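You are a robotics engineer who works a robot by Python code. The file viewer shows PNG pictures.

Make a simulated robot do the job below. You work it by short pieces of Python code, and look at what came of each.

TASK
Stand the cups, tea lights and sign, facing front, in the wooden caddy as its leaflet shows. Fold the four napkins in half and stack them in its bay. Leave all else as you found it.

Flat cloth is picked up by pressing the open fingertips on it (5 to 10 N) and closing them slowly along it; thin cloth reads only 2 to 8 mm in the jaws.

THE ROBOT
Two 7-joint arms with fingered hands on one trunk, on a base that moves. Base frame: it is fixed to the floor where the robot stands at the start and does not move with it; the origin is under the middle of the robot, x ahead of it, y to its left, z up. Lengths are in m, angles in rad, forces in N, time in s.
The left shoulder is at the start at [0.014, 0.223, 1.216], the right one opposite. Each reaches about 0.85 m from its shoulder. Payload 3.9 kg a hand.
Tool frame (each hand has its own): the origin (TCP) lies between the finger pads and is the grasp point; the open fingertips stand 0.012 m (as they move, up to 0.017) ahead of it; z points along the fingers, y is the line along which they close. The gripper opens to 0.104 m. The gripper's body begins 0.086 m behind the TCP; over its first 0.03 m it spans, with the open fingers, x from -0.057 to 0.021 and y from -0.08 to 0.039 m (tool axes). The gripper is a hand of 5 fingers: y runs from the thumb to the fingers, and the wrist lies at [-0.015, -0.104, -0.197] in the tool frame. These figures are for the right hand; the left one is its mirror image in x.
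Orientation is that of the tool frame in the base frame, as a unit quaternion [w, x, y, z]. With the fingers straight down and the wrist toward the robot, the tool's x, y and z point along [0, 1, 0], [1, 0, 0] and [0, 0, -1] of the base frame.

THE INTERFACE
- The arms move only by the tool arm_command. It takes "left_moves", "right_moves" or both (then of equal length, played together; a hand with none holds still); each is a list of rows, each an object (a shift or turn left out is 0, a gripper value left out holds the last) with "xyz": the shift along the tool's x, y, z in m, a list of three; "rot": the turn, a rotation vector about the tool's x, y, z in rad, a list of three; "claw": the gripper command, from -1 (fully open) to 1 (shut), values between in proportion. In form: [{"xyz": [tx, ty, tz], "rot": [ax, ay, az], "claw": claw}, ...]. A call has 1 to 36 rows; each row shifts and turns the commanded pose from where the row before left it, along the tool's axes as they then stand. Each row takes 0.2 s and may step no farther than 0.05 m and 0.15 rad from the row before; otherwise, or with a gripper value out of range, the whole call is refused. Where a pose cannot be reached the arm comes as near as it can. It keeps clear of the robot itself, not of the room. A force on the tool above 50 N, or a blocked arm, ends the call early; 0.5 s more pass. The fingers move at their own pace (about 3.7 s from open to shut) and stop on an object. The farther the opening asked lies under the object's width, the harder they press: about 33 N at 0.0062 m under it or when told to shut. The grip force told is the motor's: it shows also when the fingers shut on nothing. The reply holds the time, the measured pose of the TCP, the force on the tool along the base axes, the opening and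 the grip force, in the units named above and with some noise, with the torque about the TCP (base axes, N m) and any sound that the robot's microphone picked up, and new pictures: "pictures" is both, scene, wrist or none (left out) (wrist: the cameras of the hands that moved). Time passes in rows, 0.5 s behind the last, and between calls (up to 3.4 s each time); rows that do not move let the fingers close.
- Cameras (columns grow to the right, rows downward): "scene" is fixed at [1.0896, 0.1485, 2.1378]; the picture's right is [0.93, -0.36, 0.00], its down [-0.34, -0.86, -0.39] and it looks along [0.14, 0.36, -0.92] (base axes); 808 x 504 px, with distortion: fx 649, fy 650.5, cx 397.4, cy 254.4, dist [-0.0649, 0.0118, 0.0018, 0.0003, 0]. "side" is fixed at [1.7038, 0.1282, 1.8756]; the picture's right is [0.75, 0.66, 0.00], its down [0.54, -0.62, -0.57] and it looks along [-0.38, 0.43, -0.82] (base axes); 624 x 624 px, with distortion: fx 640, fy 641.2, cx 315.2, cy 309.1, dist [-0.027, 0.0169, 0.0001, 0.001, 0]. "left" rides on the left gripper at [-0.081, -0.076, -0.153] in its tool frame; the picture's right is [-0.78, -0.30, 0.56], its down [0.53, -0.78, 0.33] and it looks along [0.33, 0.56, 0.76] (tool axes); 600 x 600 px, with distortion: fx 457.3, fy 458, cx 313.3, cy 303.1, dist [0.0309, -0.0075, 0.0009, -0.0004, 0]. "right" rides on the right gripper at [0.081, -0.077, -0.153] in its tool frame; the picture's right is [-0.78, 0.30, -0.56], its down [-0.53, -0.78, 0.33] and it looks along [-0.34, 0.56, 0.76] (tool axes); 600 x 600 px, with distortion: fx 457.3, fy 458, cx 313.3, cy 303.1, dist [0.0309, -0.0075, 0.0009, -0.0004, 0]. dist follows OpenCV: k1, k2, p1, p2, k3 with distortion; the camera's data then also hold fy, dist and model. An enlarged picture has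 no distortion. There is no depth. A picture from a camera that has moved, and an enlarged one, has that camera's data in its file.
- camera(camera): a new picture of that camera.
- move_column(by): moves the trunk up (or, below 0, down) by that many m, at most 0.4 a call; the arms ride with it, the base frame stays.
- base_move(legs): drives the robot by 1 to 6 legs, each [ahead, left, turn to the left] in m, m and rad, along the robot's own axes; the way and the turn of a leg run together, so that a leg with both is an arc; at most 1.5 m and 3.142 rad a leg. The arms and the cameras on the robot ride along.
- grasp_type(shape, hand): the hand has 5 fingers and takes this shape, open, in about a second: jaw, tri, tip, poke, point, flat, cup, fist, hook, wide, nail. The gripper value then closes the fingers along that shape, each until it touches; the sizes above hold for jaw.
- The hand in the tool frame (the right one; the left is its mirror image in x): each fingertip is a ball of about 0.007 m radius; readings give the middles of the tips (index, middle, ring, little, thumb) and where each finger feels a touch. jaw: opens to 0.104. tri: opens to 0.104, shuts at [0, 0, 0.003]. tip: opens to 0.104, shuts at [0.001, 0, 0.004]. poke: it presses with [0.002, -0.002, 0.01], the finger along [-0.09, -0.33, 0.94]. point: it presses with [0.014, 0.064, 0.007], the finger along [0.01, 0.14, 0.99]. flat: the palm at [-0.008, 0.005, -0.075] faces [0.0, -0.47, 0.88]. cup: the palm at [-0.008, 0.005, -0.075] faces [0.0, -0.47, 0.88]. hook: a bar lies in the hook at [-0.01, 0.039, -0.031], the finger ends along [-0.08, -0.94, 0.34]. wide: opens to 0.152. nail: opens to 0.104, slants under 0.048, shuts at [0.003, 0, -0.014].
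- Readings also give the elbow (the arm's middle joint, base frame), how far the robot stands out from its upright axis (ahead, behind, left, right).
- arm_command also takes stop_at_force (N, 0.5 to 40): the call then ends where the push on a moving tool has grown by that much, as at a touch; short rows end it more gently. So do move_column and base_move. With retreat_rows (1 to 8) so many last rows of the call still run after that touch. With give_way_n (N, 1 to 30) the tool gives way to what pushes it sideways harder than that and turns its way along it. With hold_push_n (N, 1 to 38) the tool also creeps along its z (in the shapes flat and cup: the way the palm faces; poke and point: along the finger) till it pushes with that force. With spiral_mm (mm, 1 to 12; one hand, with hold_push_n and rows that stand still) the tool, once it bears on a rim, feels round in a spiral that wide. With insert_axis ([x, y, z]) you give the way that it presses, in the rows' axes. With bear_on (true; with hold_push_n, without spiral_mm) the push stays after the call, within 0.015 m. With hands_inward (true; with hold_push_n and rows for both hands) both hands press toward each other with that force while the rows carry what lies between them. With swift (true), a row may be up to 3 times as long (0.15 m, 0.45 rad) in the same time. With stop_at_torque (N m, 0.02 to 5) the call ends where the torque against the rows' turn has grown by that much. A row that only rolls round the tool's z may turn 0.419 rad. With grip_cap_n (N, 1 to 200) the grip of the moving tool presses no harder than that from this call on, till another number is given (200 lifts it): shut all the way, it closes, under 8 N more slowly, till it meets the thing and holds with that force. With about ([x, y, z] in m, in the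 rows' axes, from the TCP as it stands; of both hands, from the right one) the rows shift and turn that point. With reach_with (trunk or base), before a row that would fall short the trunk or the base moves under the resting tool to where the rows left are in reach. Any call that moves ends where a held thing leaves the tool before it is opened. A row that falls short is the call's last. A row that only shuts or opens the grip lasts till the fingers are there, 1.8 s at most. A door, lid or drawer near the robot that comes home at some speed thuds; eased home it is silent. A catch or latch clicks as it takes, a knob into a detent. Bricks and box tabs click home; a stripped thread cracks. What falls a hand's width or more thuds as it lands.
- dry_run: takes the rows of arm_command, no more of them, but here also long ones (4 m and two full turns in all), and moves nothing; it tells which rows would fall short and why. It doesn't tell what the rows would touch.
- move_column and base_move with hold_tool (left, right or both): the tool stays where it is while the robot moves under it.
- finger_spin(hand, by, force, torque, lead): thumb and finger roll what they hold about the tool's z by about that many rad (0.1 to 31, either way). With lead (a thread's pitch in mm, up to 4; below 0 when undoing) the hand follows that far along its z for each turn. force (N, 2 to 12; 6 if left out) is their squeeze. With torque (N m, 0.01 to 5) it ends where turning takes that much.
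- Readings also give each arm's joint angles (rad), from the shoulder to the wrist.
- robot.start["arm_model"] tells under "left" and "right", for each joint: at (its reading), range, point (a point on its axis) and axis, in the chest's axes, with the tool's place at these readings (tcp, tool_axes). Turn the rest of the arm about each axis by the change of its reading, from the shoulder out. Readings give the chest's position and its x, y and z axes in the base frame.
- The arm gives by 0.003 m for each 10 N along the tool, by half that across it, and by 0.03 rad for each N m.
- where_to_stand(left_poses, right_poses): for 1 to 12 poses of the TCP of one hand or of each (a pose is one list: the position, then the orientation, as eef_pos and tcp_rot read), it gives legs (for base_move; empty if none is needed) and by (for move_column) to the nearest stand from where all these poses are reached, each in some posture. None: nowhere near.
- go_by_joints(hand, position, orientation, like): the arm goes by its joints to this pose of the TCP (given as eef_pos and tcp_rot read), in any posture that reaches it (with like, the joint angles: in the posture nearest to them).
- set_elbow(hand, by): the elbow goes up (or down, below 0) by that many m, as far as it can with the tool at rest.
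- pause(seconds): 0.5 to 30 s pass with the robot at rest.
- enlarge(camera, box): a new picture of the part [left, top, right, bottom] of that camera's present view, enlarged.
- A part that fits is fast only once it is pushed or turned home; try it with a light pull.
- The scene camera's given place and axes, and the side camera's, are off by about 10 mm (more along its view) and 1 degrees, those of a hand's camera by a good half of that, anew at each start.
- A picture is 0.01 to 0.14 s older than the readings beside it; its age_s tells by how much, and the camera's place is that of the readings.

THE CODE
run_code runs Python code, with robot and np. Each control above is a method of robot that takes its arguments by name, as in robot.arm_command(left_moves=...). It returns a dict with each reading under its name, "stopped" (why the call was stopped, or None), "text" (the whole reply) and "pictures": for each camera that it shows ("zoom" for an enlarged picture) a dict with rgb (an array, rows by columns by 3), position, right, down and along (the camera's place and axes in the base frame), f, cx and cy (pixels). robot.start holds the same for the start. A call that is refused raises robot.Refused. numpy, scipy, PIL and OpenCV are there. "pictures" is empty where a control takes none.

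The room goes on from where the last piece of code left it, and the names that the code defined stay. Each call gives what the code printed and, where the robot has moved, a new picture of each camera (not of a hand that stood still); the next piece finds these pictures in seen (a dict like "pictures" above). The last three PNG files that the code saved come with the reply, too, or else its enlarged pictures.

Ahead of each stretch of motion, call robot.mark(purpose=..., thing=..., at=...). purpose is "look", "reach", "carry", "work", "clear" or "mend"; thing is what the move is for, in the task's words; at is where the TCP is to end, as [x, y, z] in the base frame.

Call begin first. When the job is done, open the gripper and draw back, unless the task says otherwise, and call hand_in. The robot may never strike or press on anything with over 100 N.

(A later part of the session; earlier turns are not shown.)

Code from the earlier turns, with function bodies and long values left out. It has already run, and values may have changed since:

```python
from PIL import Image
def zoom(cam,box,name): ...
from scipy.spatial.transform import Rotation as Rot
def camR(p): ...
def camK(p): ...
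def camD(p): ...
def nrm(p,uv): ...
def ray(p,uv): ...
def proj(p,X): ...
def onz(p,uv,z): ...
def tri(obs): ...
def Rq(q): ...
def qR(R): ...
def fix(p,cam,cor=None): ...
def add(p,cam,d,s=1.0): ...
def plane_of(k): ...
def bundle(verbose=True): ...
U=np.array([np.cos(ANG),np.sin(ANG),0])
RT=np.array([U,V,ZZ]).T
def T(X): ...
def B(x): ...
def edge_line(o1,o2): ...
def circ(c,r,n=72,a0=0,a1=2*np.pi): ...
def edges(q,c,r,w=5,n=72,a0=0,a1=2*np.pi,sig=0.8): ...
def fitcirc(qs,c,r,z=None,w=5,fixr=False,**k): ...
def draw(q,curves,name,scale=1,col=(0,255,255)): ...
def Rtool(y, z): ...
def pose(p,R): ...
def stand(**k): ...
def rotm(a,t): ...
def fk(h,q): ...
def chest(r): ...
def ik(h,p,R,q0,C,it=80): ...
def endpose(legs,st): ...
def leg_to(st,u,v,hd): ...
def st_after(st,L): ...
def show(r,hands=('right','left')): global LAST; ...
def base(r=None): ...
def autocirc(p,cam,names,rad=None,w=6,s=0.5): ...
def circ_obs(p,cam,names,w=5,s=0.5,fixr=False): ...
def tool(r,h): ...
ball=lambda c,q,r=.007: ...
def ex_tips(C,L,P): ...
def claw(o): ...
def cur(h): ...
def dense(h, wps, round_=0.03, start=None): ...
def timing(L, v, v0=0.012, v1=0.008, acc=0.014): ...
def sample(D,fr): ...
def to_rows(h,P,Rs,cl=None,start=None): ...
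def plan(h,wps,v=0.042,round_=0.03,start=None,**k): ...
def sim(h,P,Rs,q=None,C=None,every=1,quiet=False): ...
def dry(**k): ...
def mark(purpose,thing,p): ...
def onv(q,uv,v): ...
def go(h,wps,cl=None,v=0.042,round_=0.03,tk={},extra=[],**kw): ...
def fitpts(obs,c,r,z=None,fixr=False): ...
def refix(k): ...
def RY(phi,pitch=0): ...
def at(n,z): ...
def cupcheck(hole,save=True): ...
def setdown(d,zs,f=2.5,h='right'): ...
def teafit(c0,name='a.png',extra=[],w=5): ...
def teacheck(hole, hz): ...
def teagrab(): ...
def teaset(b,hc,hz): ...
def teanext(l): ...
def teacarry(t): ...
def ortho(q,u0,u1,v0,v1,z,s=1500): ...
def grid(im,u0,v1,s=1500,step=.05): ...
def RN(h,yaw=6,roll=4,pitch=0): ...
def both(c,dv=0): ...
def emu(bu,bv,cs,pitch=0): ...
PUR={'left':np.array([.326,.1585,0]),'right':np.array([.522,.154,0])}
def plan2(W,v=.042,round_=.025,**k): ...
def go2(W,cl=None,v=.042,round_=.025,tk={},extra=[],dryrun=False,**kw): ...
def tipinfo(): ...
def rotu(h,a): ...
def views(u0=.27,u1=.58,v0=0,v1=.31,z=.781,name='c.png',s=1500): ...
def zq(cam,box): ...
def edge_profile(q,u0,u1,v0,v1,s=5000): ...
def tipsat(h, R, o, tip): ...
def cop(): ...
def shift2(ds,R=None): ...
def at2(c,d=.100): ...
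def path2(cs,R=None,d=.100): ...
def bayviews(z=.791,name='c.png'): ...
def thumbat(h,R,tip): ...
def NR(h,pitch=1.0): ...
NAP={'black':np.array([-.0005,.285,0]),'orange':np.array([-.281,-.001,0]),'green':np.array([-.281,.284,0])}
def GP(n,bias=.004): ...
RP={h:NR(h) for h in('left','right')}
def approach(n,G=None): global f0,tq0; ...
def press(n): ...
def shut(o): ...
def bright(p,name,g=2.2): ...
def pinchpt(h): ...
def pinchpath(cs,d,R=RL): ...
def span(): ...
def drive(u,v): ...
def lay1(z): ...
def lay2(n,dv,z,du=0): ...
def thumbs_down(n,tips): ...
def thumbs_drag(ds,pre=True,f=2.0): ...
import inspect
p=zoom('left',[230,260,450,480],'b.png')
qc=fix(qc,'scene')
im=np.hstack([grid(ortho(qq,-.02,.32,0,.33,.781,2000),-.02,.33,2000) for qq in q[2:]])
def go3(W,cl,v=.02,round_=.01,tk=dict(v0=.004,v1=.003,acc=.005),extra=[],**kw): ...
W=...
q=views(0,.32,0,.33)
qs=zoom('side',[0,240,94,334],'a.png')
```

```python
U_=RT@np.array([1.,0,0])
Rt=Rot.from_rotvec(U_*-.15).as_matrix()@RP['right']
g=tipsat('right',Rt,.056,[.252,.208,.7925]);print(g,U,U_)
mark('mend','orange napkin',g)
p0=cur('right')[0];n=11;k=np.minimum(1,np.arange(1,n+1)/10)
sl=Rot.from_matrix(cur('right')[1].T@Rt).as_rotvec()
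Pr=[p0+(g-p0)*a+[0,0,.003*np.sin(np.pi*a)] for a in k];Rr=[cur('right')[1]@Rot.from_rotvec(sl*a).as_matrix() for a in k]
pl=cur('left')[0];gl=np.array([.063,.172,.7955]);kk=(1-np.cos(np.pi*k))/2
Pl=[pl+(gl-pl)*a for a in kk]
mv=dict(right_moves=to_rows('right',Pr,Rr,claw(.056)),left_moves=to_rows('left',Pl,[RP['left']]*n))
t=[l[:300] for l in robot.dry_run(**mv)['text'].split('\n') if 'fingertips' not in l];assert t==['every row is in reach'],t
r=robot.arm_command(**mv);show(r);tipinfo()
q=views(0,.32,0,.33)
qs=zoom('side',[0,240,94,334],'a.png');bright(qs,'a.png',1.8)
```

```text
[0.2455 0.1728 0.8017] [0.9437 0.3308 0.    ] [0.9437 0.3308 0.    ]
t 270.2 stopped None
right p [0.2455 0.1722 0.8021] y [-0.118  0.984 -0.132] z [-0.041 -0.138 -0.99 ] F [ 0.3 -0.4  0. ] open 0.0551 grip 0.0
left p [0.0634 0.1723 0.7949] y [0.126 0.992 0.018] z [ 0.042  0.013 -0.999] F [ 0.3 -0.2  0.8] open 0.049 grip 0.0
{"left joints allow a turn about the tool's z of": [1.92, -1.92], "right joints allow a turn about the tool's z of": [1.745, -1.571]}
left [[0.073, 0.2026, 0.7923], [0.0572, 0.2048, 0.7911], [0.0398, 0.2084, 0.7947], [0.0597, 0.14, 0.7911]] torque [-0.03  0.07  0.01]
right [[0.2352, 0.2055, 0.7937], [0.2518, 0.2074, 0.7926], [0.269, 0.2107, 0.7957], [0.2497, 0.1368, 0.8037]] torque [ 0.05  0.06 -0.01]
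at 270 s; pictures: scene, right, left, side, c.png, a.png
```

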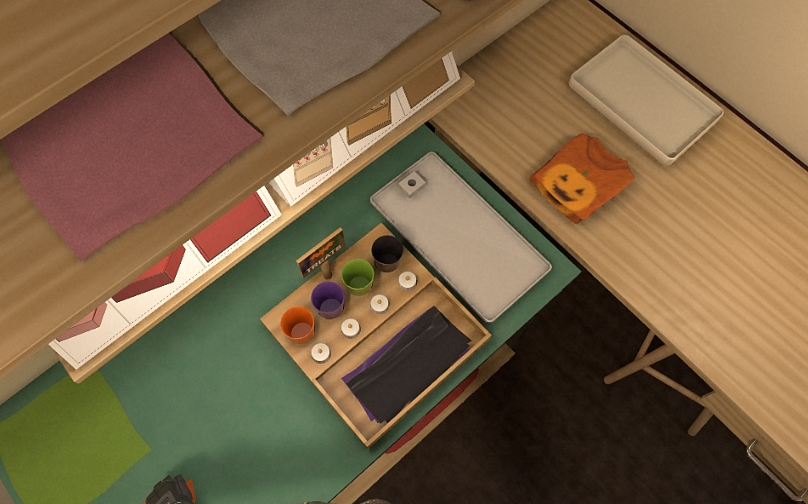

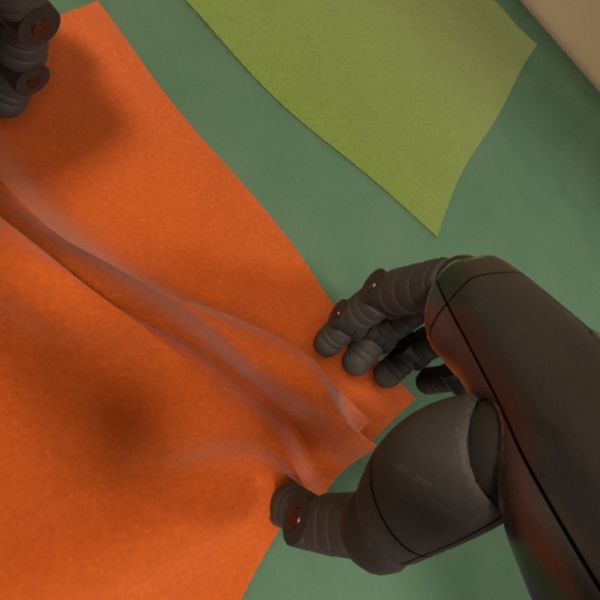

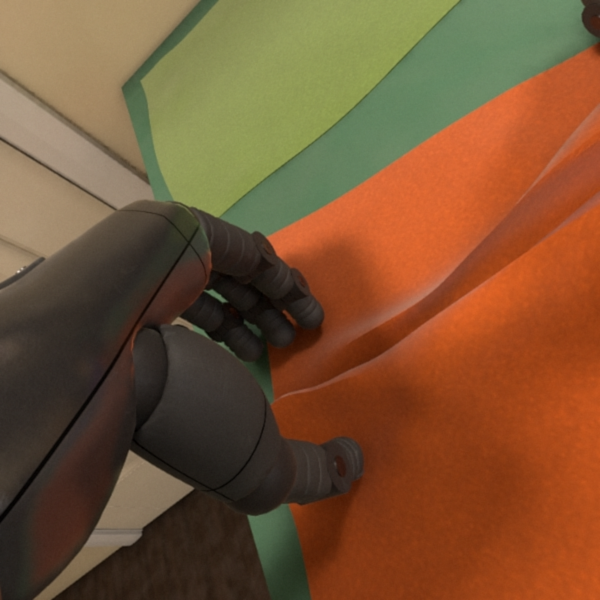

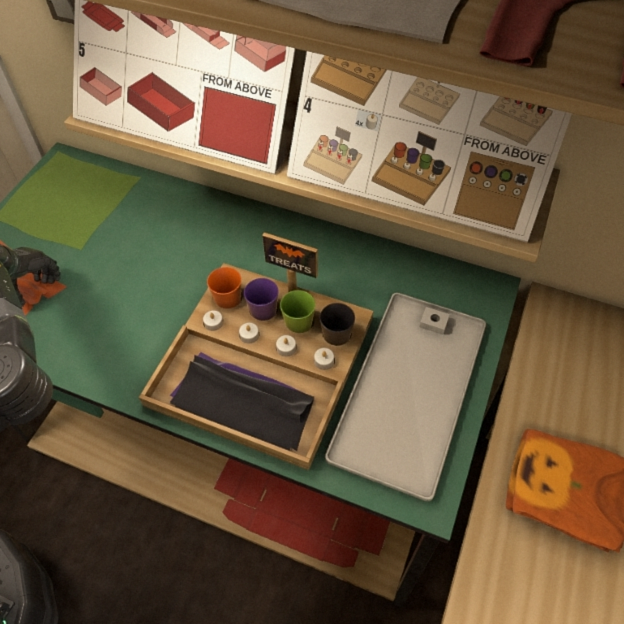

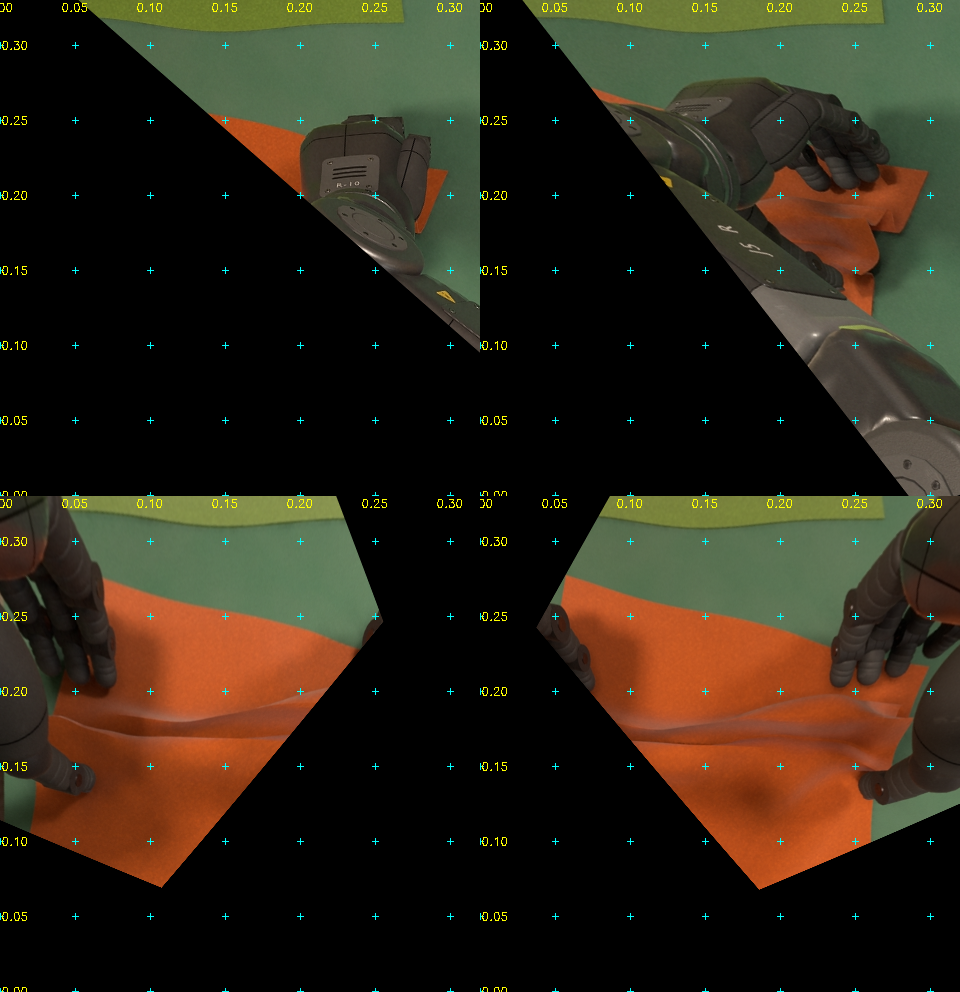

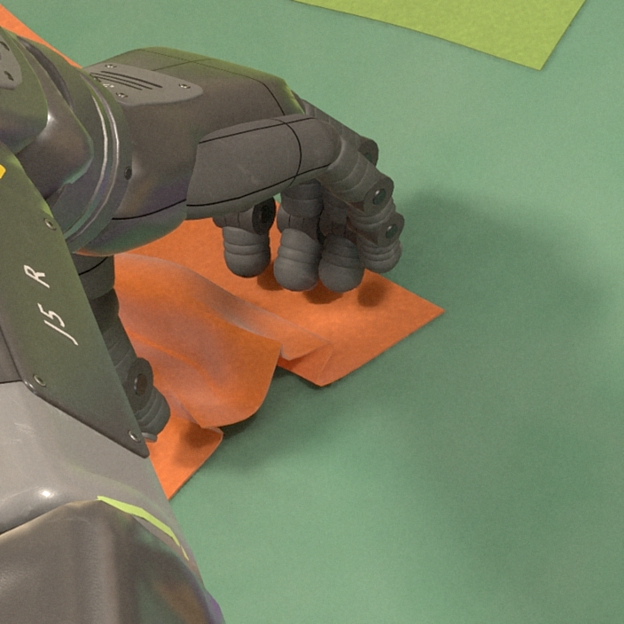

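```python
mark('mend','orange napkin',cur('right')[0]+[-.012,.068,-.005])
n=14;k=np.arange(1,n+1)/n;ks=.5*k+.5*(1-np.cos(np.pi*k))/2
pr,Rr=cur('right');pl,Rl=cur('left')
Pr=[pr+[0,0,-.003]]+[pr+[0,0,-.005]]*3+[pr+[-.012*a,.068*a,-.005] for a in ks]
Pl=[pl+[0,0,-.002]]+[pl+[0,0,-.003]]*3+[pl+[-.005*a,-.010*a,-.003] for a in k]
cl=[None]*4+[claw(.05+.054*a) for a in k]
mv=dict(right_moves=to_rows('right',Pr,[Rr]*len(Pr)),left_moves=to_rows('left',Pl,[Rl]*len(Pl),cl))
r=robot.arm_command(**mv,hold_push_n=3);show(r);tipinfo()
q=views(0,.32,0,.33)
qs=zoom('side',[0,220,114,334],'a.png');bright(qs,'a.png',1.8)
```

```text
t 274.4 stopped None
right p [0.2333 0.2402 0.798 ] y [-0.116  0.985 -0.128] z [-0.043 -0.134 -0.99 ] F [ 1.5 -3.   4.5] open 0.0562 grip 0.0
left p [0.0578 0.1616 0.791 ] y [0.126 0.992 0.02 ] z [ 0.042  0.015 -0.999] F [ 0.5 -0.1  2.3] open 0.0973 grip 0.0
{"left joints allow a turn about the tool's z of": [2.094, -2.094], "right joints allow a turn about the tool's z of": [1.047, -0.873]}
left [[0.0715, 0.2199, 0.789], [0.0543, 0.2239, 0.7879], [0.037, 0.2248, 0.791], [0.0505, 0.1023, 0.7893]] torque [ 0.08  0.04 -0.01]
right [[0.2231, 0.2735, 0.7898], [0.2397, 0.2762, 0.7886], [0.2569, 0.2787, 0.7918], [0.2374, 0.2048, 0.7995]] torque [ 0.13  0.02 -0.06]
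at 275 s; pictures: scene, right, left, side, c.png, a.png
```

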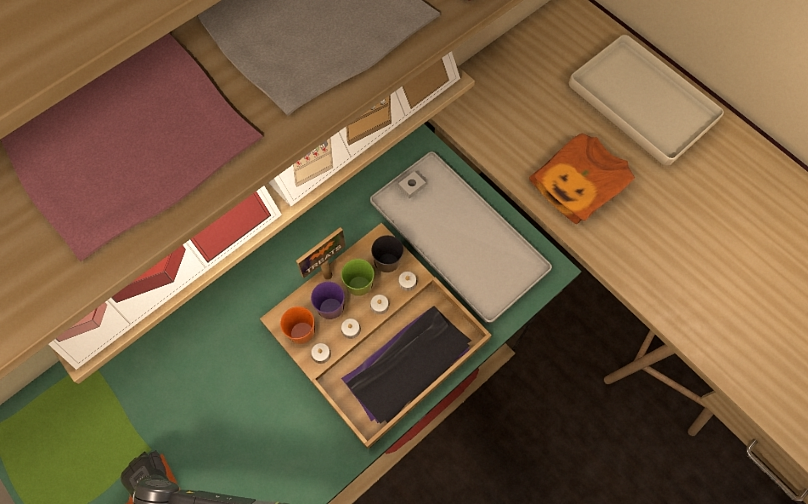

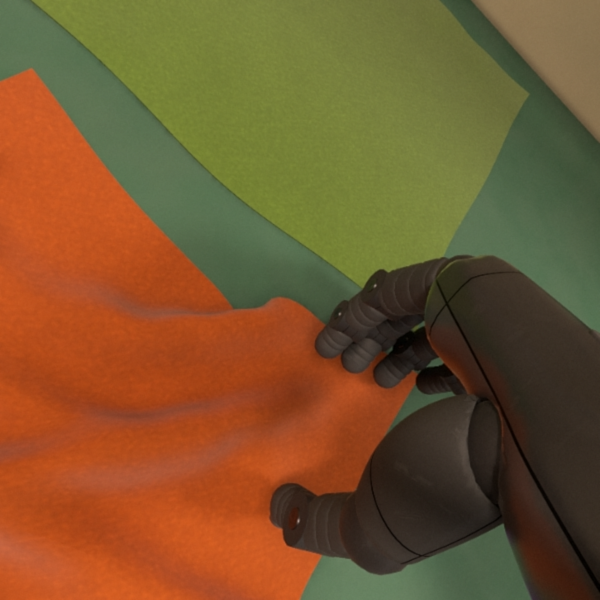

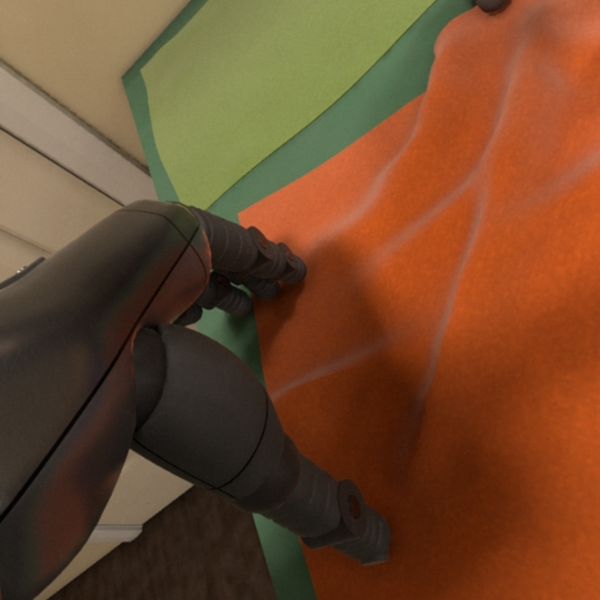

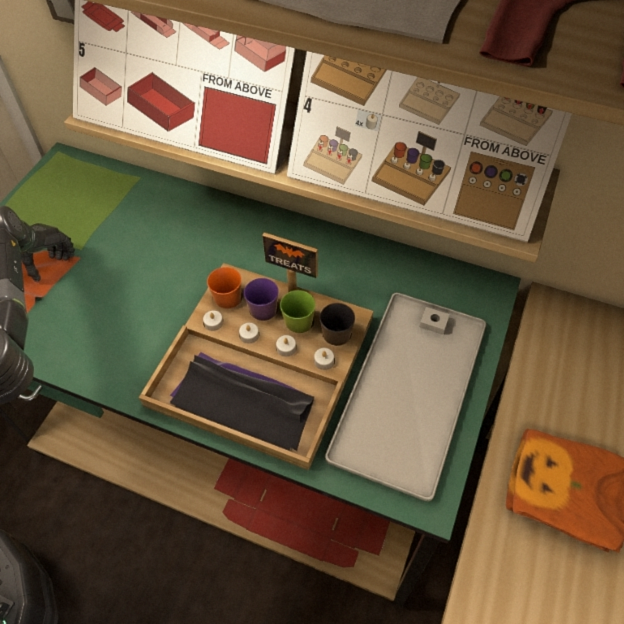

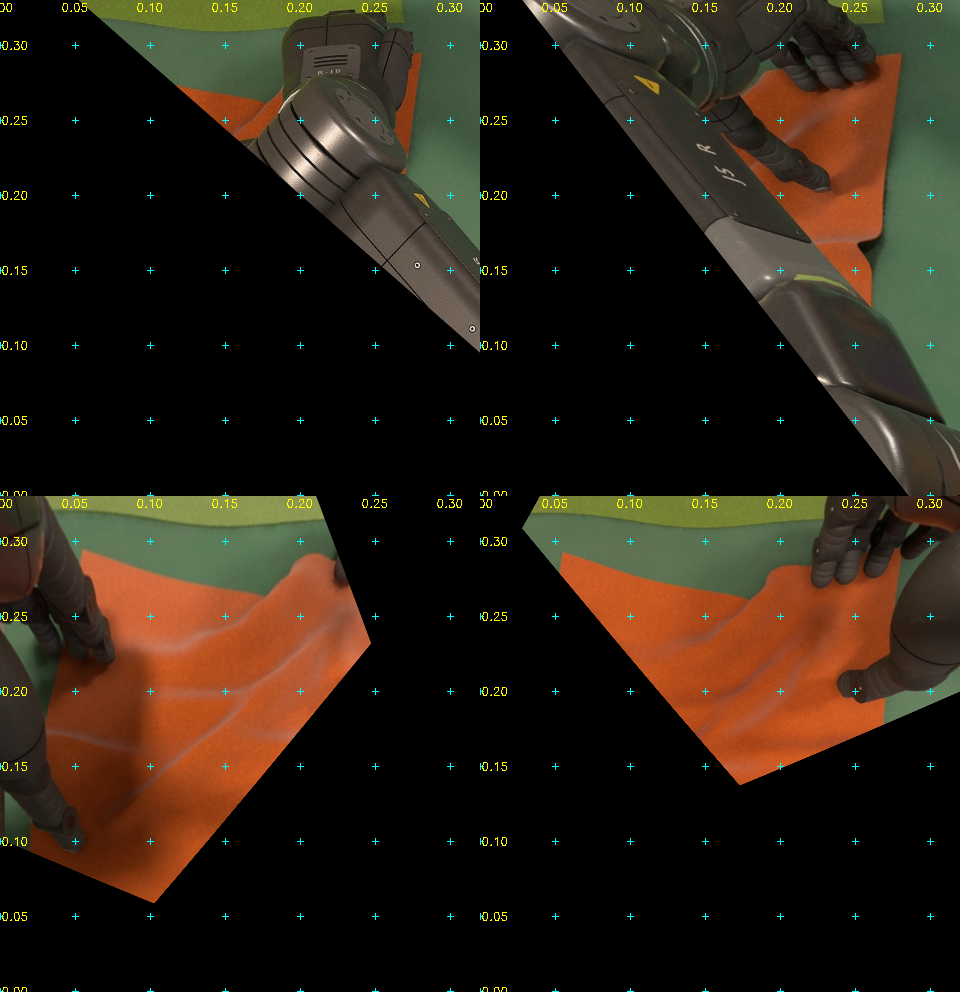

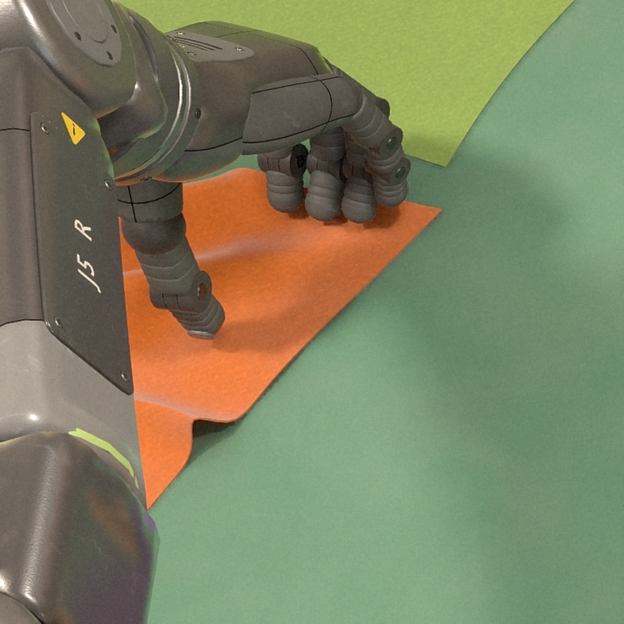

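```python
G={'left':np.array([.057,.164,0]),'right':np.array([.239,.173,0])}
mark('mend','orange napkin',G['right']+[0,0,.7975])
W={'left':[(cur('left')[0]*[1,1,0]+[0,0,.806],RP['left']),(G['left']+[0,0,.808],RP['left']),(G['left']+[0,0,.7965],RP['left'])],
   'right':[(cur('right')[0]*[1,1,0]+[0,-.004,.815],cur('right')[1]),(G['right']+[0,.004,.816],RP['right']),(G['right']+[0,0,.7965],RP['right'])]}
S=plan2(W,.012,.008,v0=.004,v1=.002,acc=.004);n=len(S['left'][0]);print(n,S['left'][0][:,2].round(4))
mv=dict(left_moves=to_rows('left',*S['left'],[None,None]+[claw(.056)]*(n-2)),right_moves=to_rows('right',*S['right']))
t=[l[:400] for l in robot.dry_run(**mv)['text'].split('\n') if 'fingertips' not in l];print(t)
```

```text
11 [0.7922 0.7945 0.798  0.8013 0.804  0.8052 0.8042 0.8016 0.7988 0.7971 0.7965]
['every row is in reach']
at 275 s; pictures: scene, side
```

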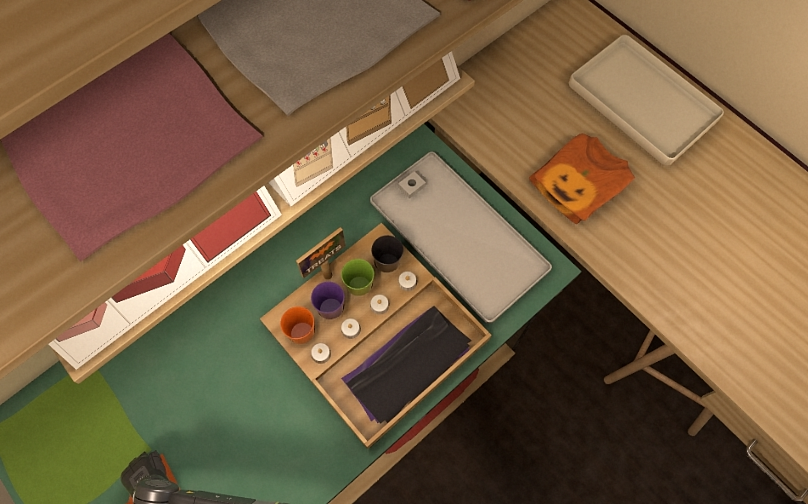

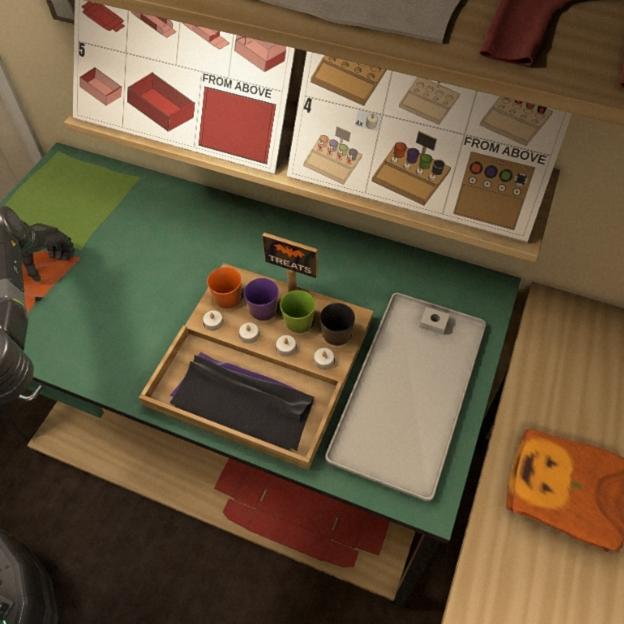

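```python
for du in(.005,.01,.02,.03,.04,.06):
    W2={'left':[(G['left']+[du,0,.81],RP['left'])],'right':[(G['right']+[0,0,.81],RP['right'])]}
    S2=plan2(W2,.02,.008)
    t=[l[:300] for l in robot.dry_run(**{h+'_moves':to_rows(h,*S2[h]) for h in S2})['text'].split('\n') if 'fingertips' not in l];print(du,t)
for h,sx in(('left',-1),('right',1)): print(h,G[h]+[0,0,.7965]+RT.T@RP[h]@np.array([sx*.081,-.077,-.153]))
```

```text
0.005 ['every row is in reach']
0.01 ['every row is in reach']
0.02 ['every row is in reach']
0.03 ['every row is in reach']
0.04 ['every row is in reach']
0.06 ['every row is in reach']
left [0.1219 0.0758 0.9511]
right [0.1741 0.0848 0.9511]
at 275 s; pictures: scene, side
```

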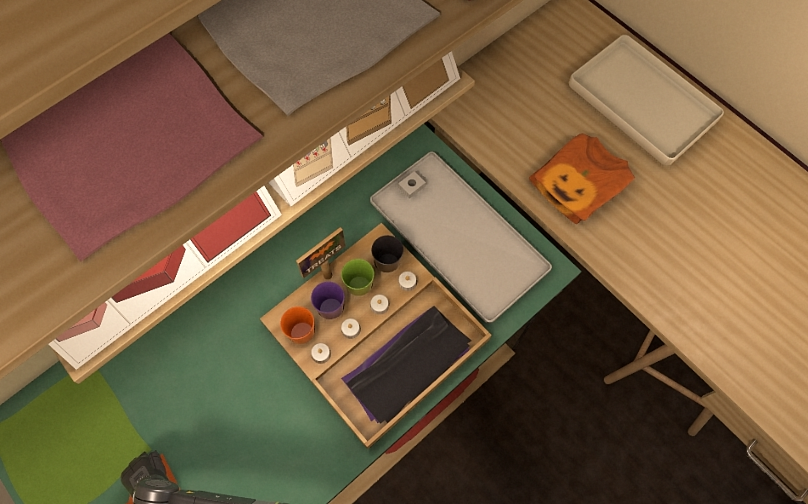

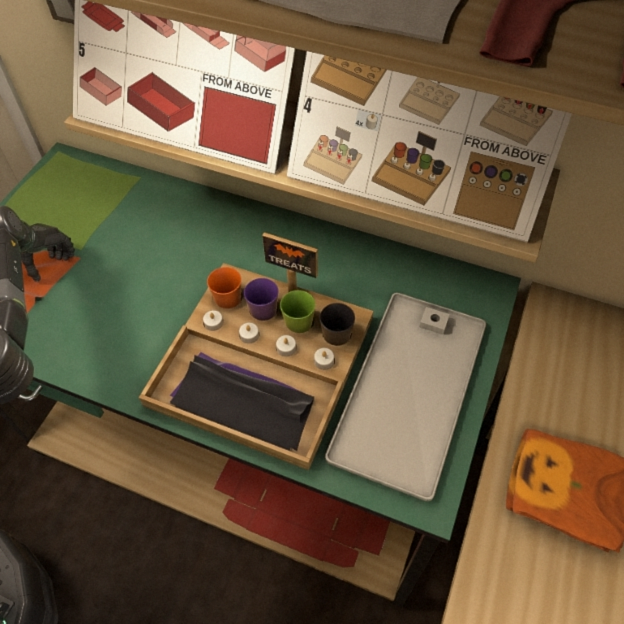

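```python
RQ={'left':Rot.from_rotvec([0,0,-.05]).as_matrix()@RP['left'],'right':RP['right']}
W={'left':[(cur('left')[0]*[1,1,0]+[0,0,.807],RP['left']),(G['left']+[0,0,.809],RQ['left']),(G['left']+[0,0,.7965],RQ['left'])],
   'right':[(cur('right')[0]*[1,1,0]+[0,-.004,.815],cur('right')[1]),(G['right']+[0,.004,.816],RP['right']),(G['right']+[0,0,.7965],RP['right'])]}
S=plan2(W,.011,.008,v0=.005,v1=.002,acc=.004);n=len(S['left'][0]);print(n)
mv=dict(left_moves=to_rows('left',*S['left'],[None]+[claw(.056)]*(n-1)),right_moves=to_rows('right',*S['right']))
r=robot.arm_command(**mv);show(r);tipinfo()
tq0={h:RT.T@np.array(r[h+'_ft_torque']) for h in G};f0={h:RT.T@np.array(r[h+'_force']) for h in G}
q=views(0,.32,0,.33)
```

```text
11
t 277.2 stopped None
right p [0.239  0.1729 0.7941] y [-0.122  0.992  0.012] z [-0.042  0.006 -0.999] F [ 0.6 -0.2 -0.1] open 0.0566 grip 0.0
left p [0.0575 0.1636 0.7965] y [0.168 0.986 0.011] z [ 0.036  0.005 -0.999] F [ 0.  -0.5  0.6] open 0.0559 grip 0.1
{"left joints allow a turn about the tool's z of": [1.92, -2.094], "right joints allow a turn about the tool's z of": [1.92, -1.92]}
left [[0.069, 0.1977, 0.7934], [0.0528, 0.2002, 0.7925], [0.036, 0.2041, 0.7959], [0.0514, 0.1281, 0.7937]] torque [0.02 0.03 0.01]
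right [[0.2286, 0.207, 0.7907], [0.2452, 0.21, 0.7899], [0.2623, 0.2121, 0.7934], [0.2433, 0.1377, 0.7906]] torque [0.02 0.09 0.03]
at 277 s; pictures: scene, right, left, side, c.png
```

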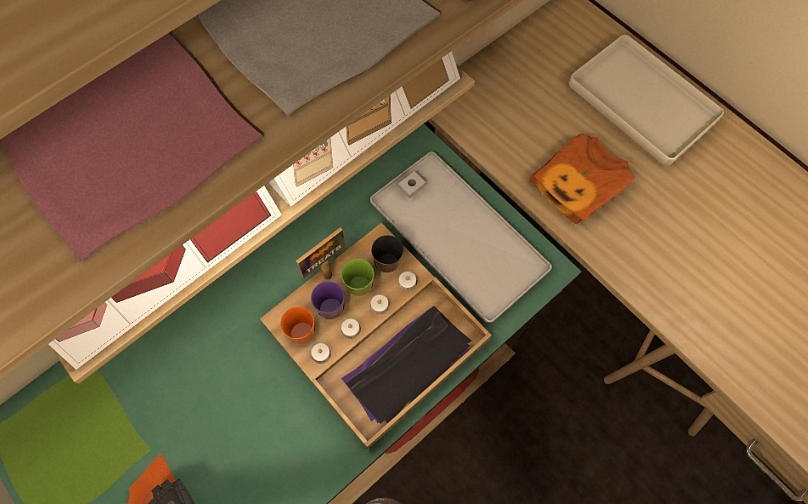

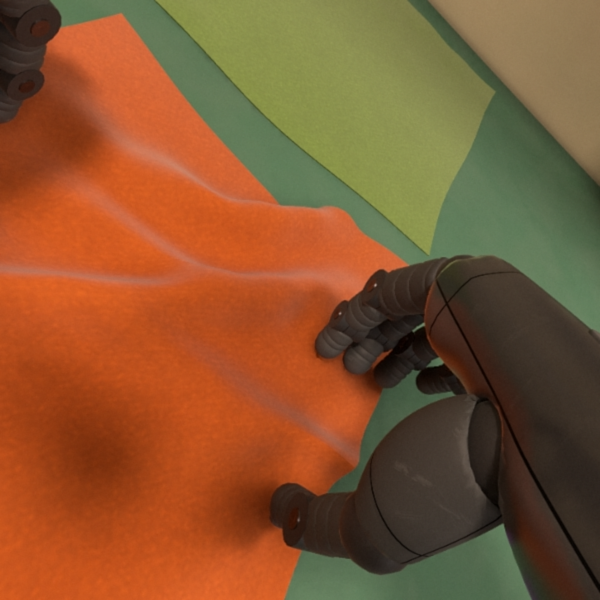

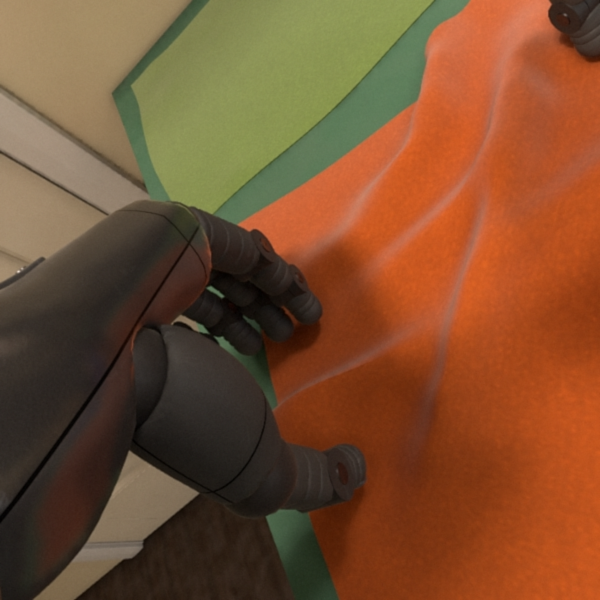

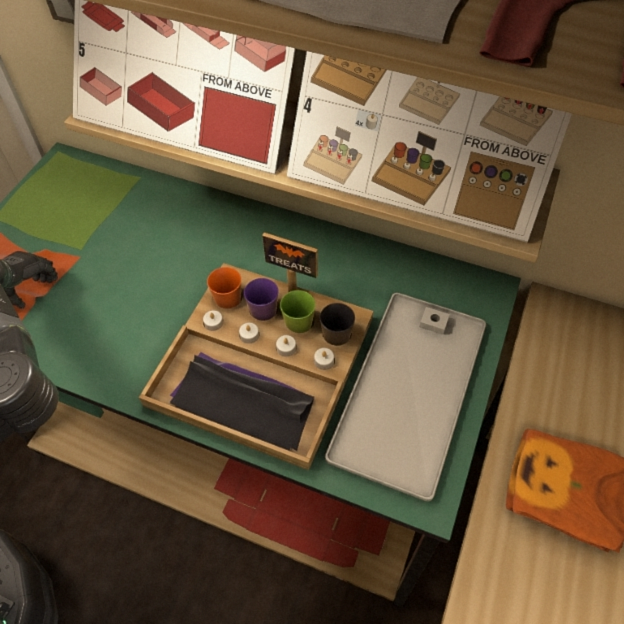

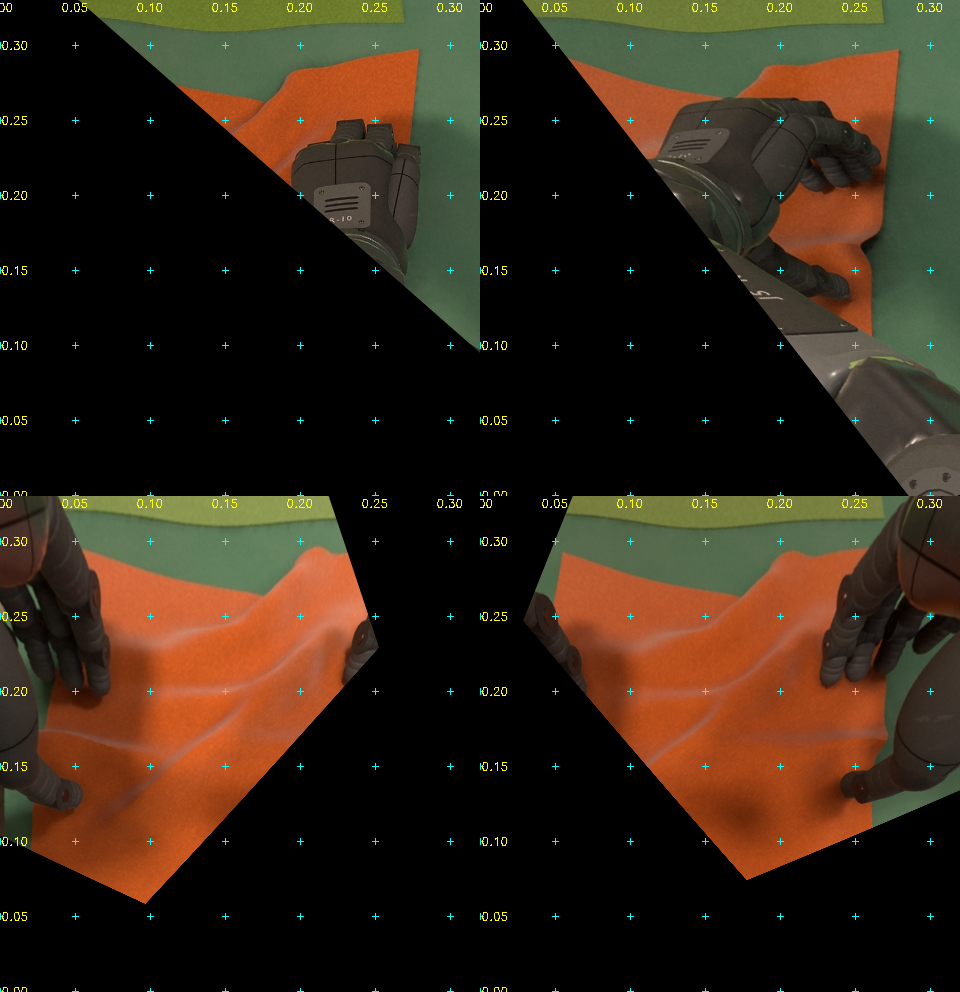

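```python
mark('work','orange napkin',cur('right')[0]-[0,0,.003])
rl=[dict(xyz=[0,0,.003],rot=rotu('left',.006)),dict(xyz=[0,0,.002]),{},{},{},{}]
rr=[dict(xyz=[0,0,.002],rot=rotu('right',.003)),dict(xyz=[0,0,.0005]),{},{},{},{}]
r=robot.arm_command(left_moves=rl,right_moves=rr,hold_push_n=5,grip_cap_n=8);show(r);tipinfo();o=cop()
print(r['text'])
```

```text
t 278.8 stopped None
right p [0.2387 0.1728 0.7925] y [-0.122  0.992  0.012] z [-0.035  0.008 -0.999] F [ 0.9 -0.6  4.4] open 0.0562 grip 0.1
left p [0.0576 0.164  0.7929] y [0.168 0.986 0.015] z [ 0.035  0.009 -0.999] F [-1.  -0.2  5.5] open 0.0566 grip 0.0
{'left_mean force': [-0.2, -0.49, 7.58], 'right_mean force': [0.79, -0.2, 6.25], "left joints allow a turn about the tool's z of": [1.92, -2.094], "right joints allow a turn about the tool's z of": [1.92, -1.92]}
left [[0.0691, 0.1981, 0.7899], [0.0529, 0.2006, 0.7891], [0.0361, 0.2045, 0.7925], [0.0516, 0.1285, 0.7899]] torque [-0.2   0.1  -0.05]
right [[0.2283, 0.2069, 0.789], [0.245, 0.2099, 0.7884], [0.2621, 0.2119, 0.792], [0.2431, 0.1376, 0.789]] torque [-0.12  0.04  0.03]
left Fz 4.9 cop -0.0458
right Fz 4.5 cop -0.0307
t: 278.8
left_eef_pos: [0.5448, 0.2626, 0.7929]
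left_tcp_rot: [0.016, -0.084, 0.996, 0.009]
left_force: [-0.9, -0.5, 5.5]
left_mean force: [-0.2, -0.49, 7.58]
left_ft_torque: [-0.22, 0.03, -0.05]
left_opening: 0.0566
left_gripper_force: 0.0
left_shape: jaw
left_fingertips: [[-0.0055, 0.0355, 0.0037], [0.0109, 0.0353, 0.004], [0.028, 0.0363, 0.0], [0.0431, 0.0381, -0.0124], [0.0001, -0.036, 0.0024]]
left_joint angles: [1.915, 0.553, -1.719, 1.616, 1.093, -1.059, 1.066]
left_elbow: [0.36, -0.09, 1.019]
right_eef_pos: [0.7128, 0.3308, 0.7925]
right_tcp_rot: [-0.018, -0.228, 0.974, 0.002]
right_force: [1.1, -0.3, 4.4]
right_mean force: [0.79, -0.2, 6.25]
right_ft_torque: [-0.13, 0.0, 0.03]
right_opening: 0.0562
right_gripper_force: 0.1
right_shape: jaw
right_fingertips: [[0.006, 0.0351, 0.0041], [-0.0109, 0.036, 0.0042], [-0.028, 0.036, 0.0], [-0.0433, 0.0376, -0.0124], [-0.0001, -0.0355, 0.0031]]
right_joint angles: [1.932, 0.539, -1.745, 1.581, 1.101, -1.058, 1.1]
right_elbow: [1.071, 0.161, 1.023]
left joints allow a turn about the tool's z of: [1.92, -2.094]
right joints allow a turn about the tool's z of: [1.92, -1.92]
trunk travel left (down, up): [-0.126, 0.266]
robot x, y, heading: [0.8399, -0.3141, 1.904]
stands out: [0.72, 0.44, 0.45, 0.45]
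chest position: [0.8249, -0.2706, 1.0034]
chest axes: [[-0.3206, 0.9141, -0.2484], [-0.9436, -0.331, -0.0001], [-0.0823, 0.2343, 0.9687]]
at 279 s; pictures: scene, left, side
```

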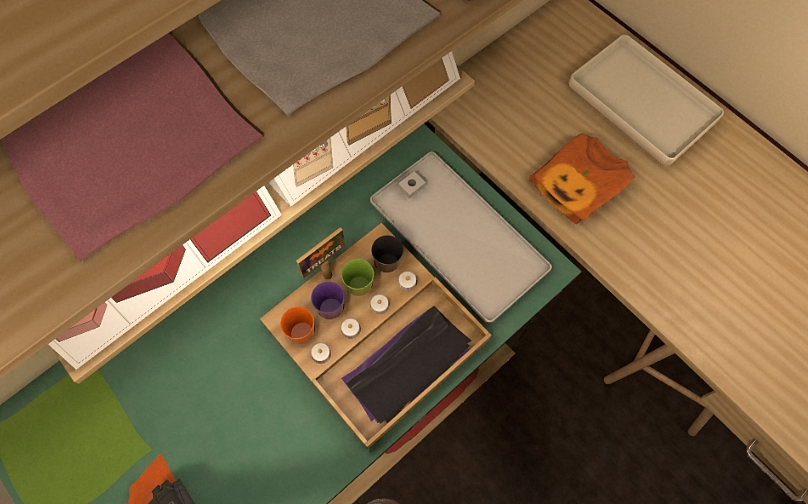

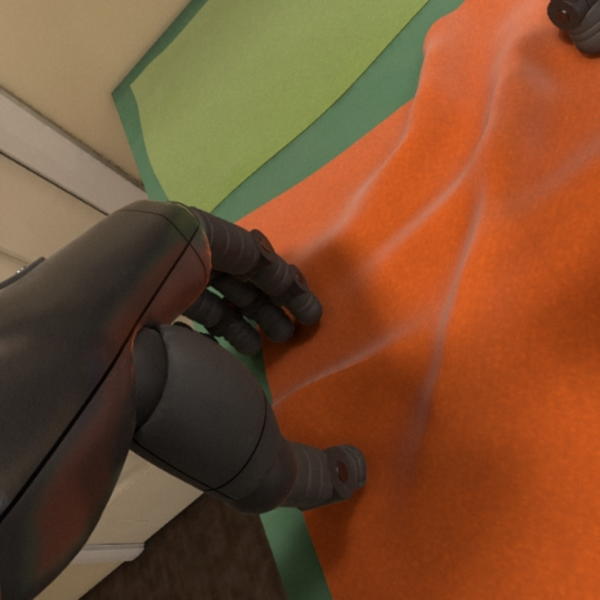

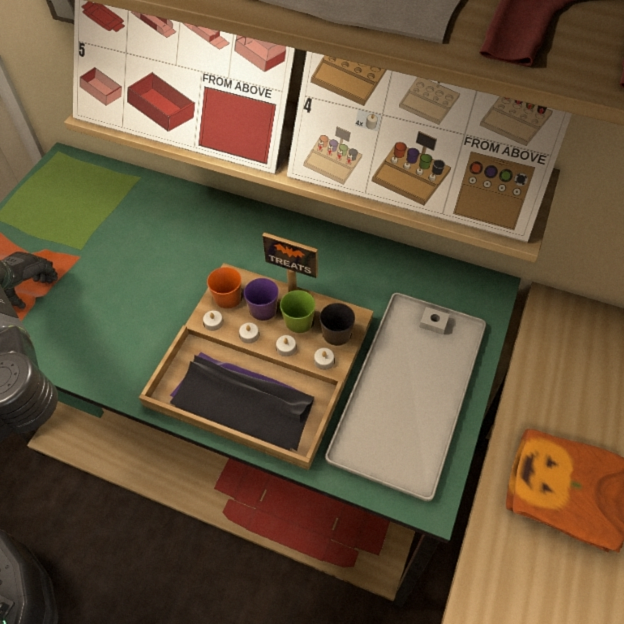

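```python
mv={h+'_moves':[dict(rot=rotu(h,a/2)),dict(rot=rotu(h,a/2)),{},{}] for h,a in(('left',-.022),('right',-.014))}
r=robot.arm_command(**mv,hold_push_n=5,grip_cap_n=8);show(r);tipinfo();o=cop()
```

```text
t 280.2 stopped None
right p [0.239  0.1736 0.7929] y [-0.123  0.992  0.01 ] z [-0.042  0.004 -0.999] F [ 0.8 -0.2  3.9] open 0.0555 grip 0.0
left p [0.0576 0.1642 0.793 ] y [0.17  0.985 0.005] z [ 0.037 -0.001 -0.999] F [0.  0.7 5. ] open 0.0551 grip 0.0
{'left_mean force': [-0.16, 0.34, 4.38], 'right_mean force': [1.26, -0.15, 4.91], "left joints allow a turn about the tool's z of": [1.92, -2.094], "right joints allow a turn about the tool's z of": [1.92, -1.92]}
left [[0.0692, 0.1982, 0.7897], [0.053, 0.2008, 0.7888], [0.0362, 0.2047, 0.7922], [0.0528, 0.1274, 0.7908]] torque [0.17 0.08 0.  ]
right [[0.2286, 0.2077, 0.7894], [0.2457, 0.2106, 0.7892], [0.2624, 0.2128, 0.7921], [0.2425, 0.1376, 0.7903]] torque [0.15 0.06 0.02]
left Fz 4.4 cop 0.0293
right Fz 4.0 cop 0.0322
at 280 s; pictures: scene, side
```

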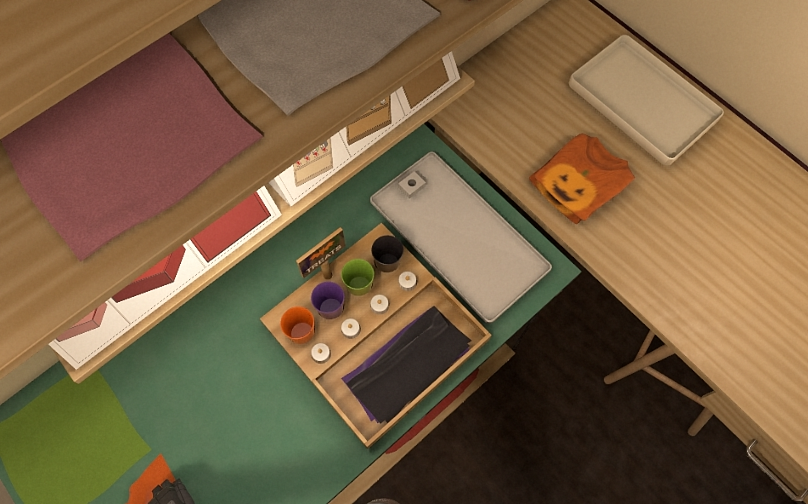

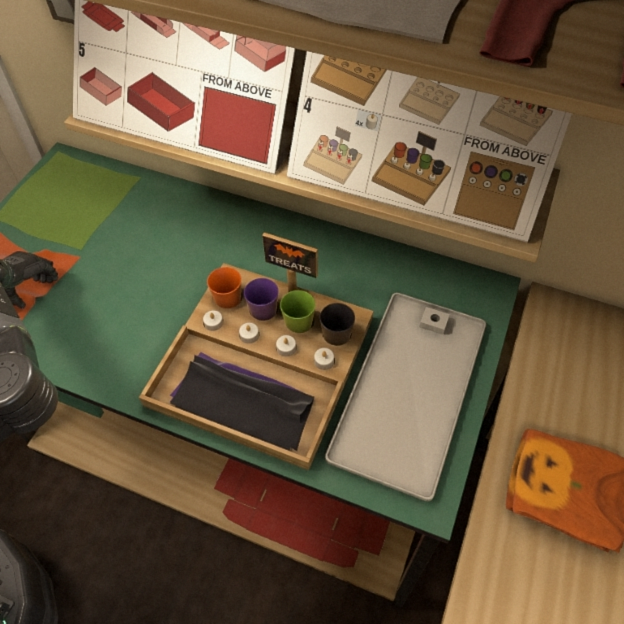

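```python
mv={h+'_moves':[dict(rot=rotu(h,.003)),dict(claw=1)]+[{}]*12 for h in('left','right')}
r=robot.arm_command(**mv,hold_push_n=5,grip_cap_n=8);show(r);tipinfo()
p1=zoom('right',[220,310,440,530],'a.png');p2=zoom('left',[200,280,420,500],'b.png');p3=zoom('side',[0,235,110,345],'c.png')
for p,nm in((p1,'a.png'),(p2,'b.png'),(p3,'c.png')): bright(p,nm,1.8)
```

```text
t 286.5 stopped None
right p [0.2384 0.174  0.7921] y [-0.123  0.992  0.01 ] z [-0.044  0.005 -0.999] F [0.4 0.7 4.5] open 0.0152 grip 7.5
left p [0.0579 0.1642 0.7919] y [0.172 0.985 0.005] z [ 0.039 -0.002 -0.999] F [ 0.1 -1.3  6.4] open 0.0103 grip 8.5
{'left_mean force': [0.41, -0.01, 4.73], 'left_touch': [None, None, None, None, [-0.0032, -0.0152, 0.012]], 'right_mean force': [0.05, 0.85, 4.99], "left joints allow a turn about the tool's z of": [1.92, -2.094], "right joints allow a turn about the tool's z of": [1.92, -1.92]}
left [[0.0648, 0.1635, 0.7876], [0.0508, 0.1874, 0.7885], [0.0307, 0.1748, 0.7893], [0.0559, 0.1519, 0.7883]] torque [-0.03  0.04  0.  ]
right [[0.2328, 0.1727, 0.7898], [0.2456, 0.2014, 0.7889], [0.2648, 0.1839, 0.7912], [0.2405, 0.1604, 0.7901]] torque [0.07 0.07 0.02]
at 287 s; pictures: scene, right, left, side, a.png, b.png, c.png
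```

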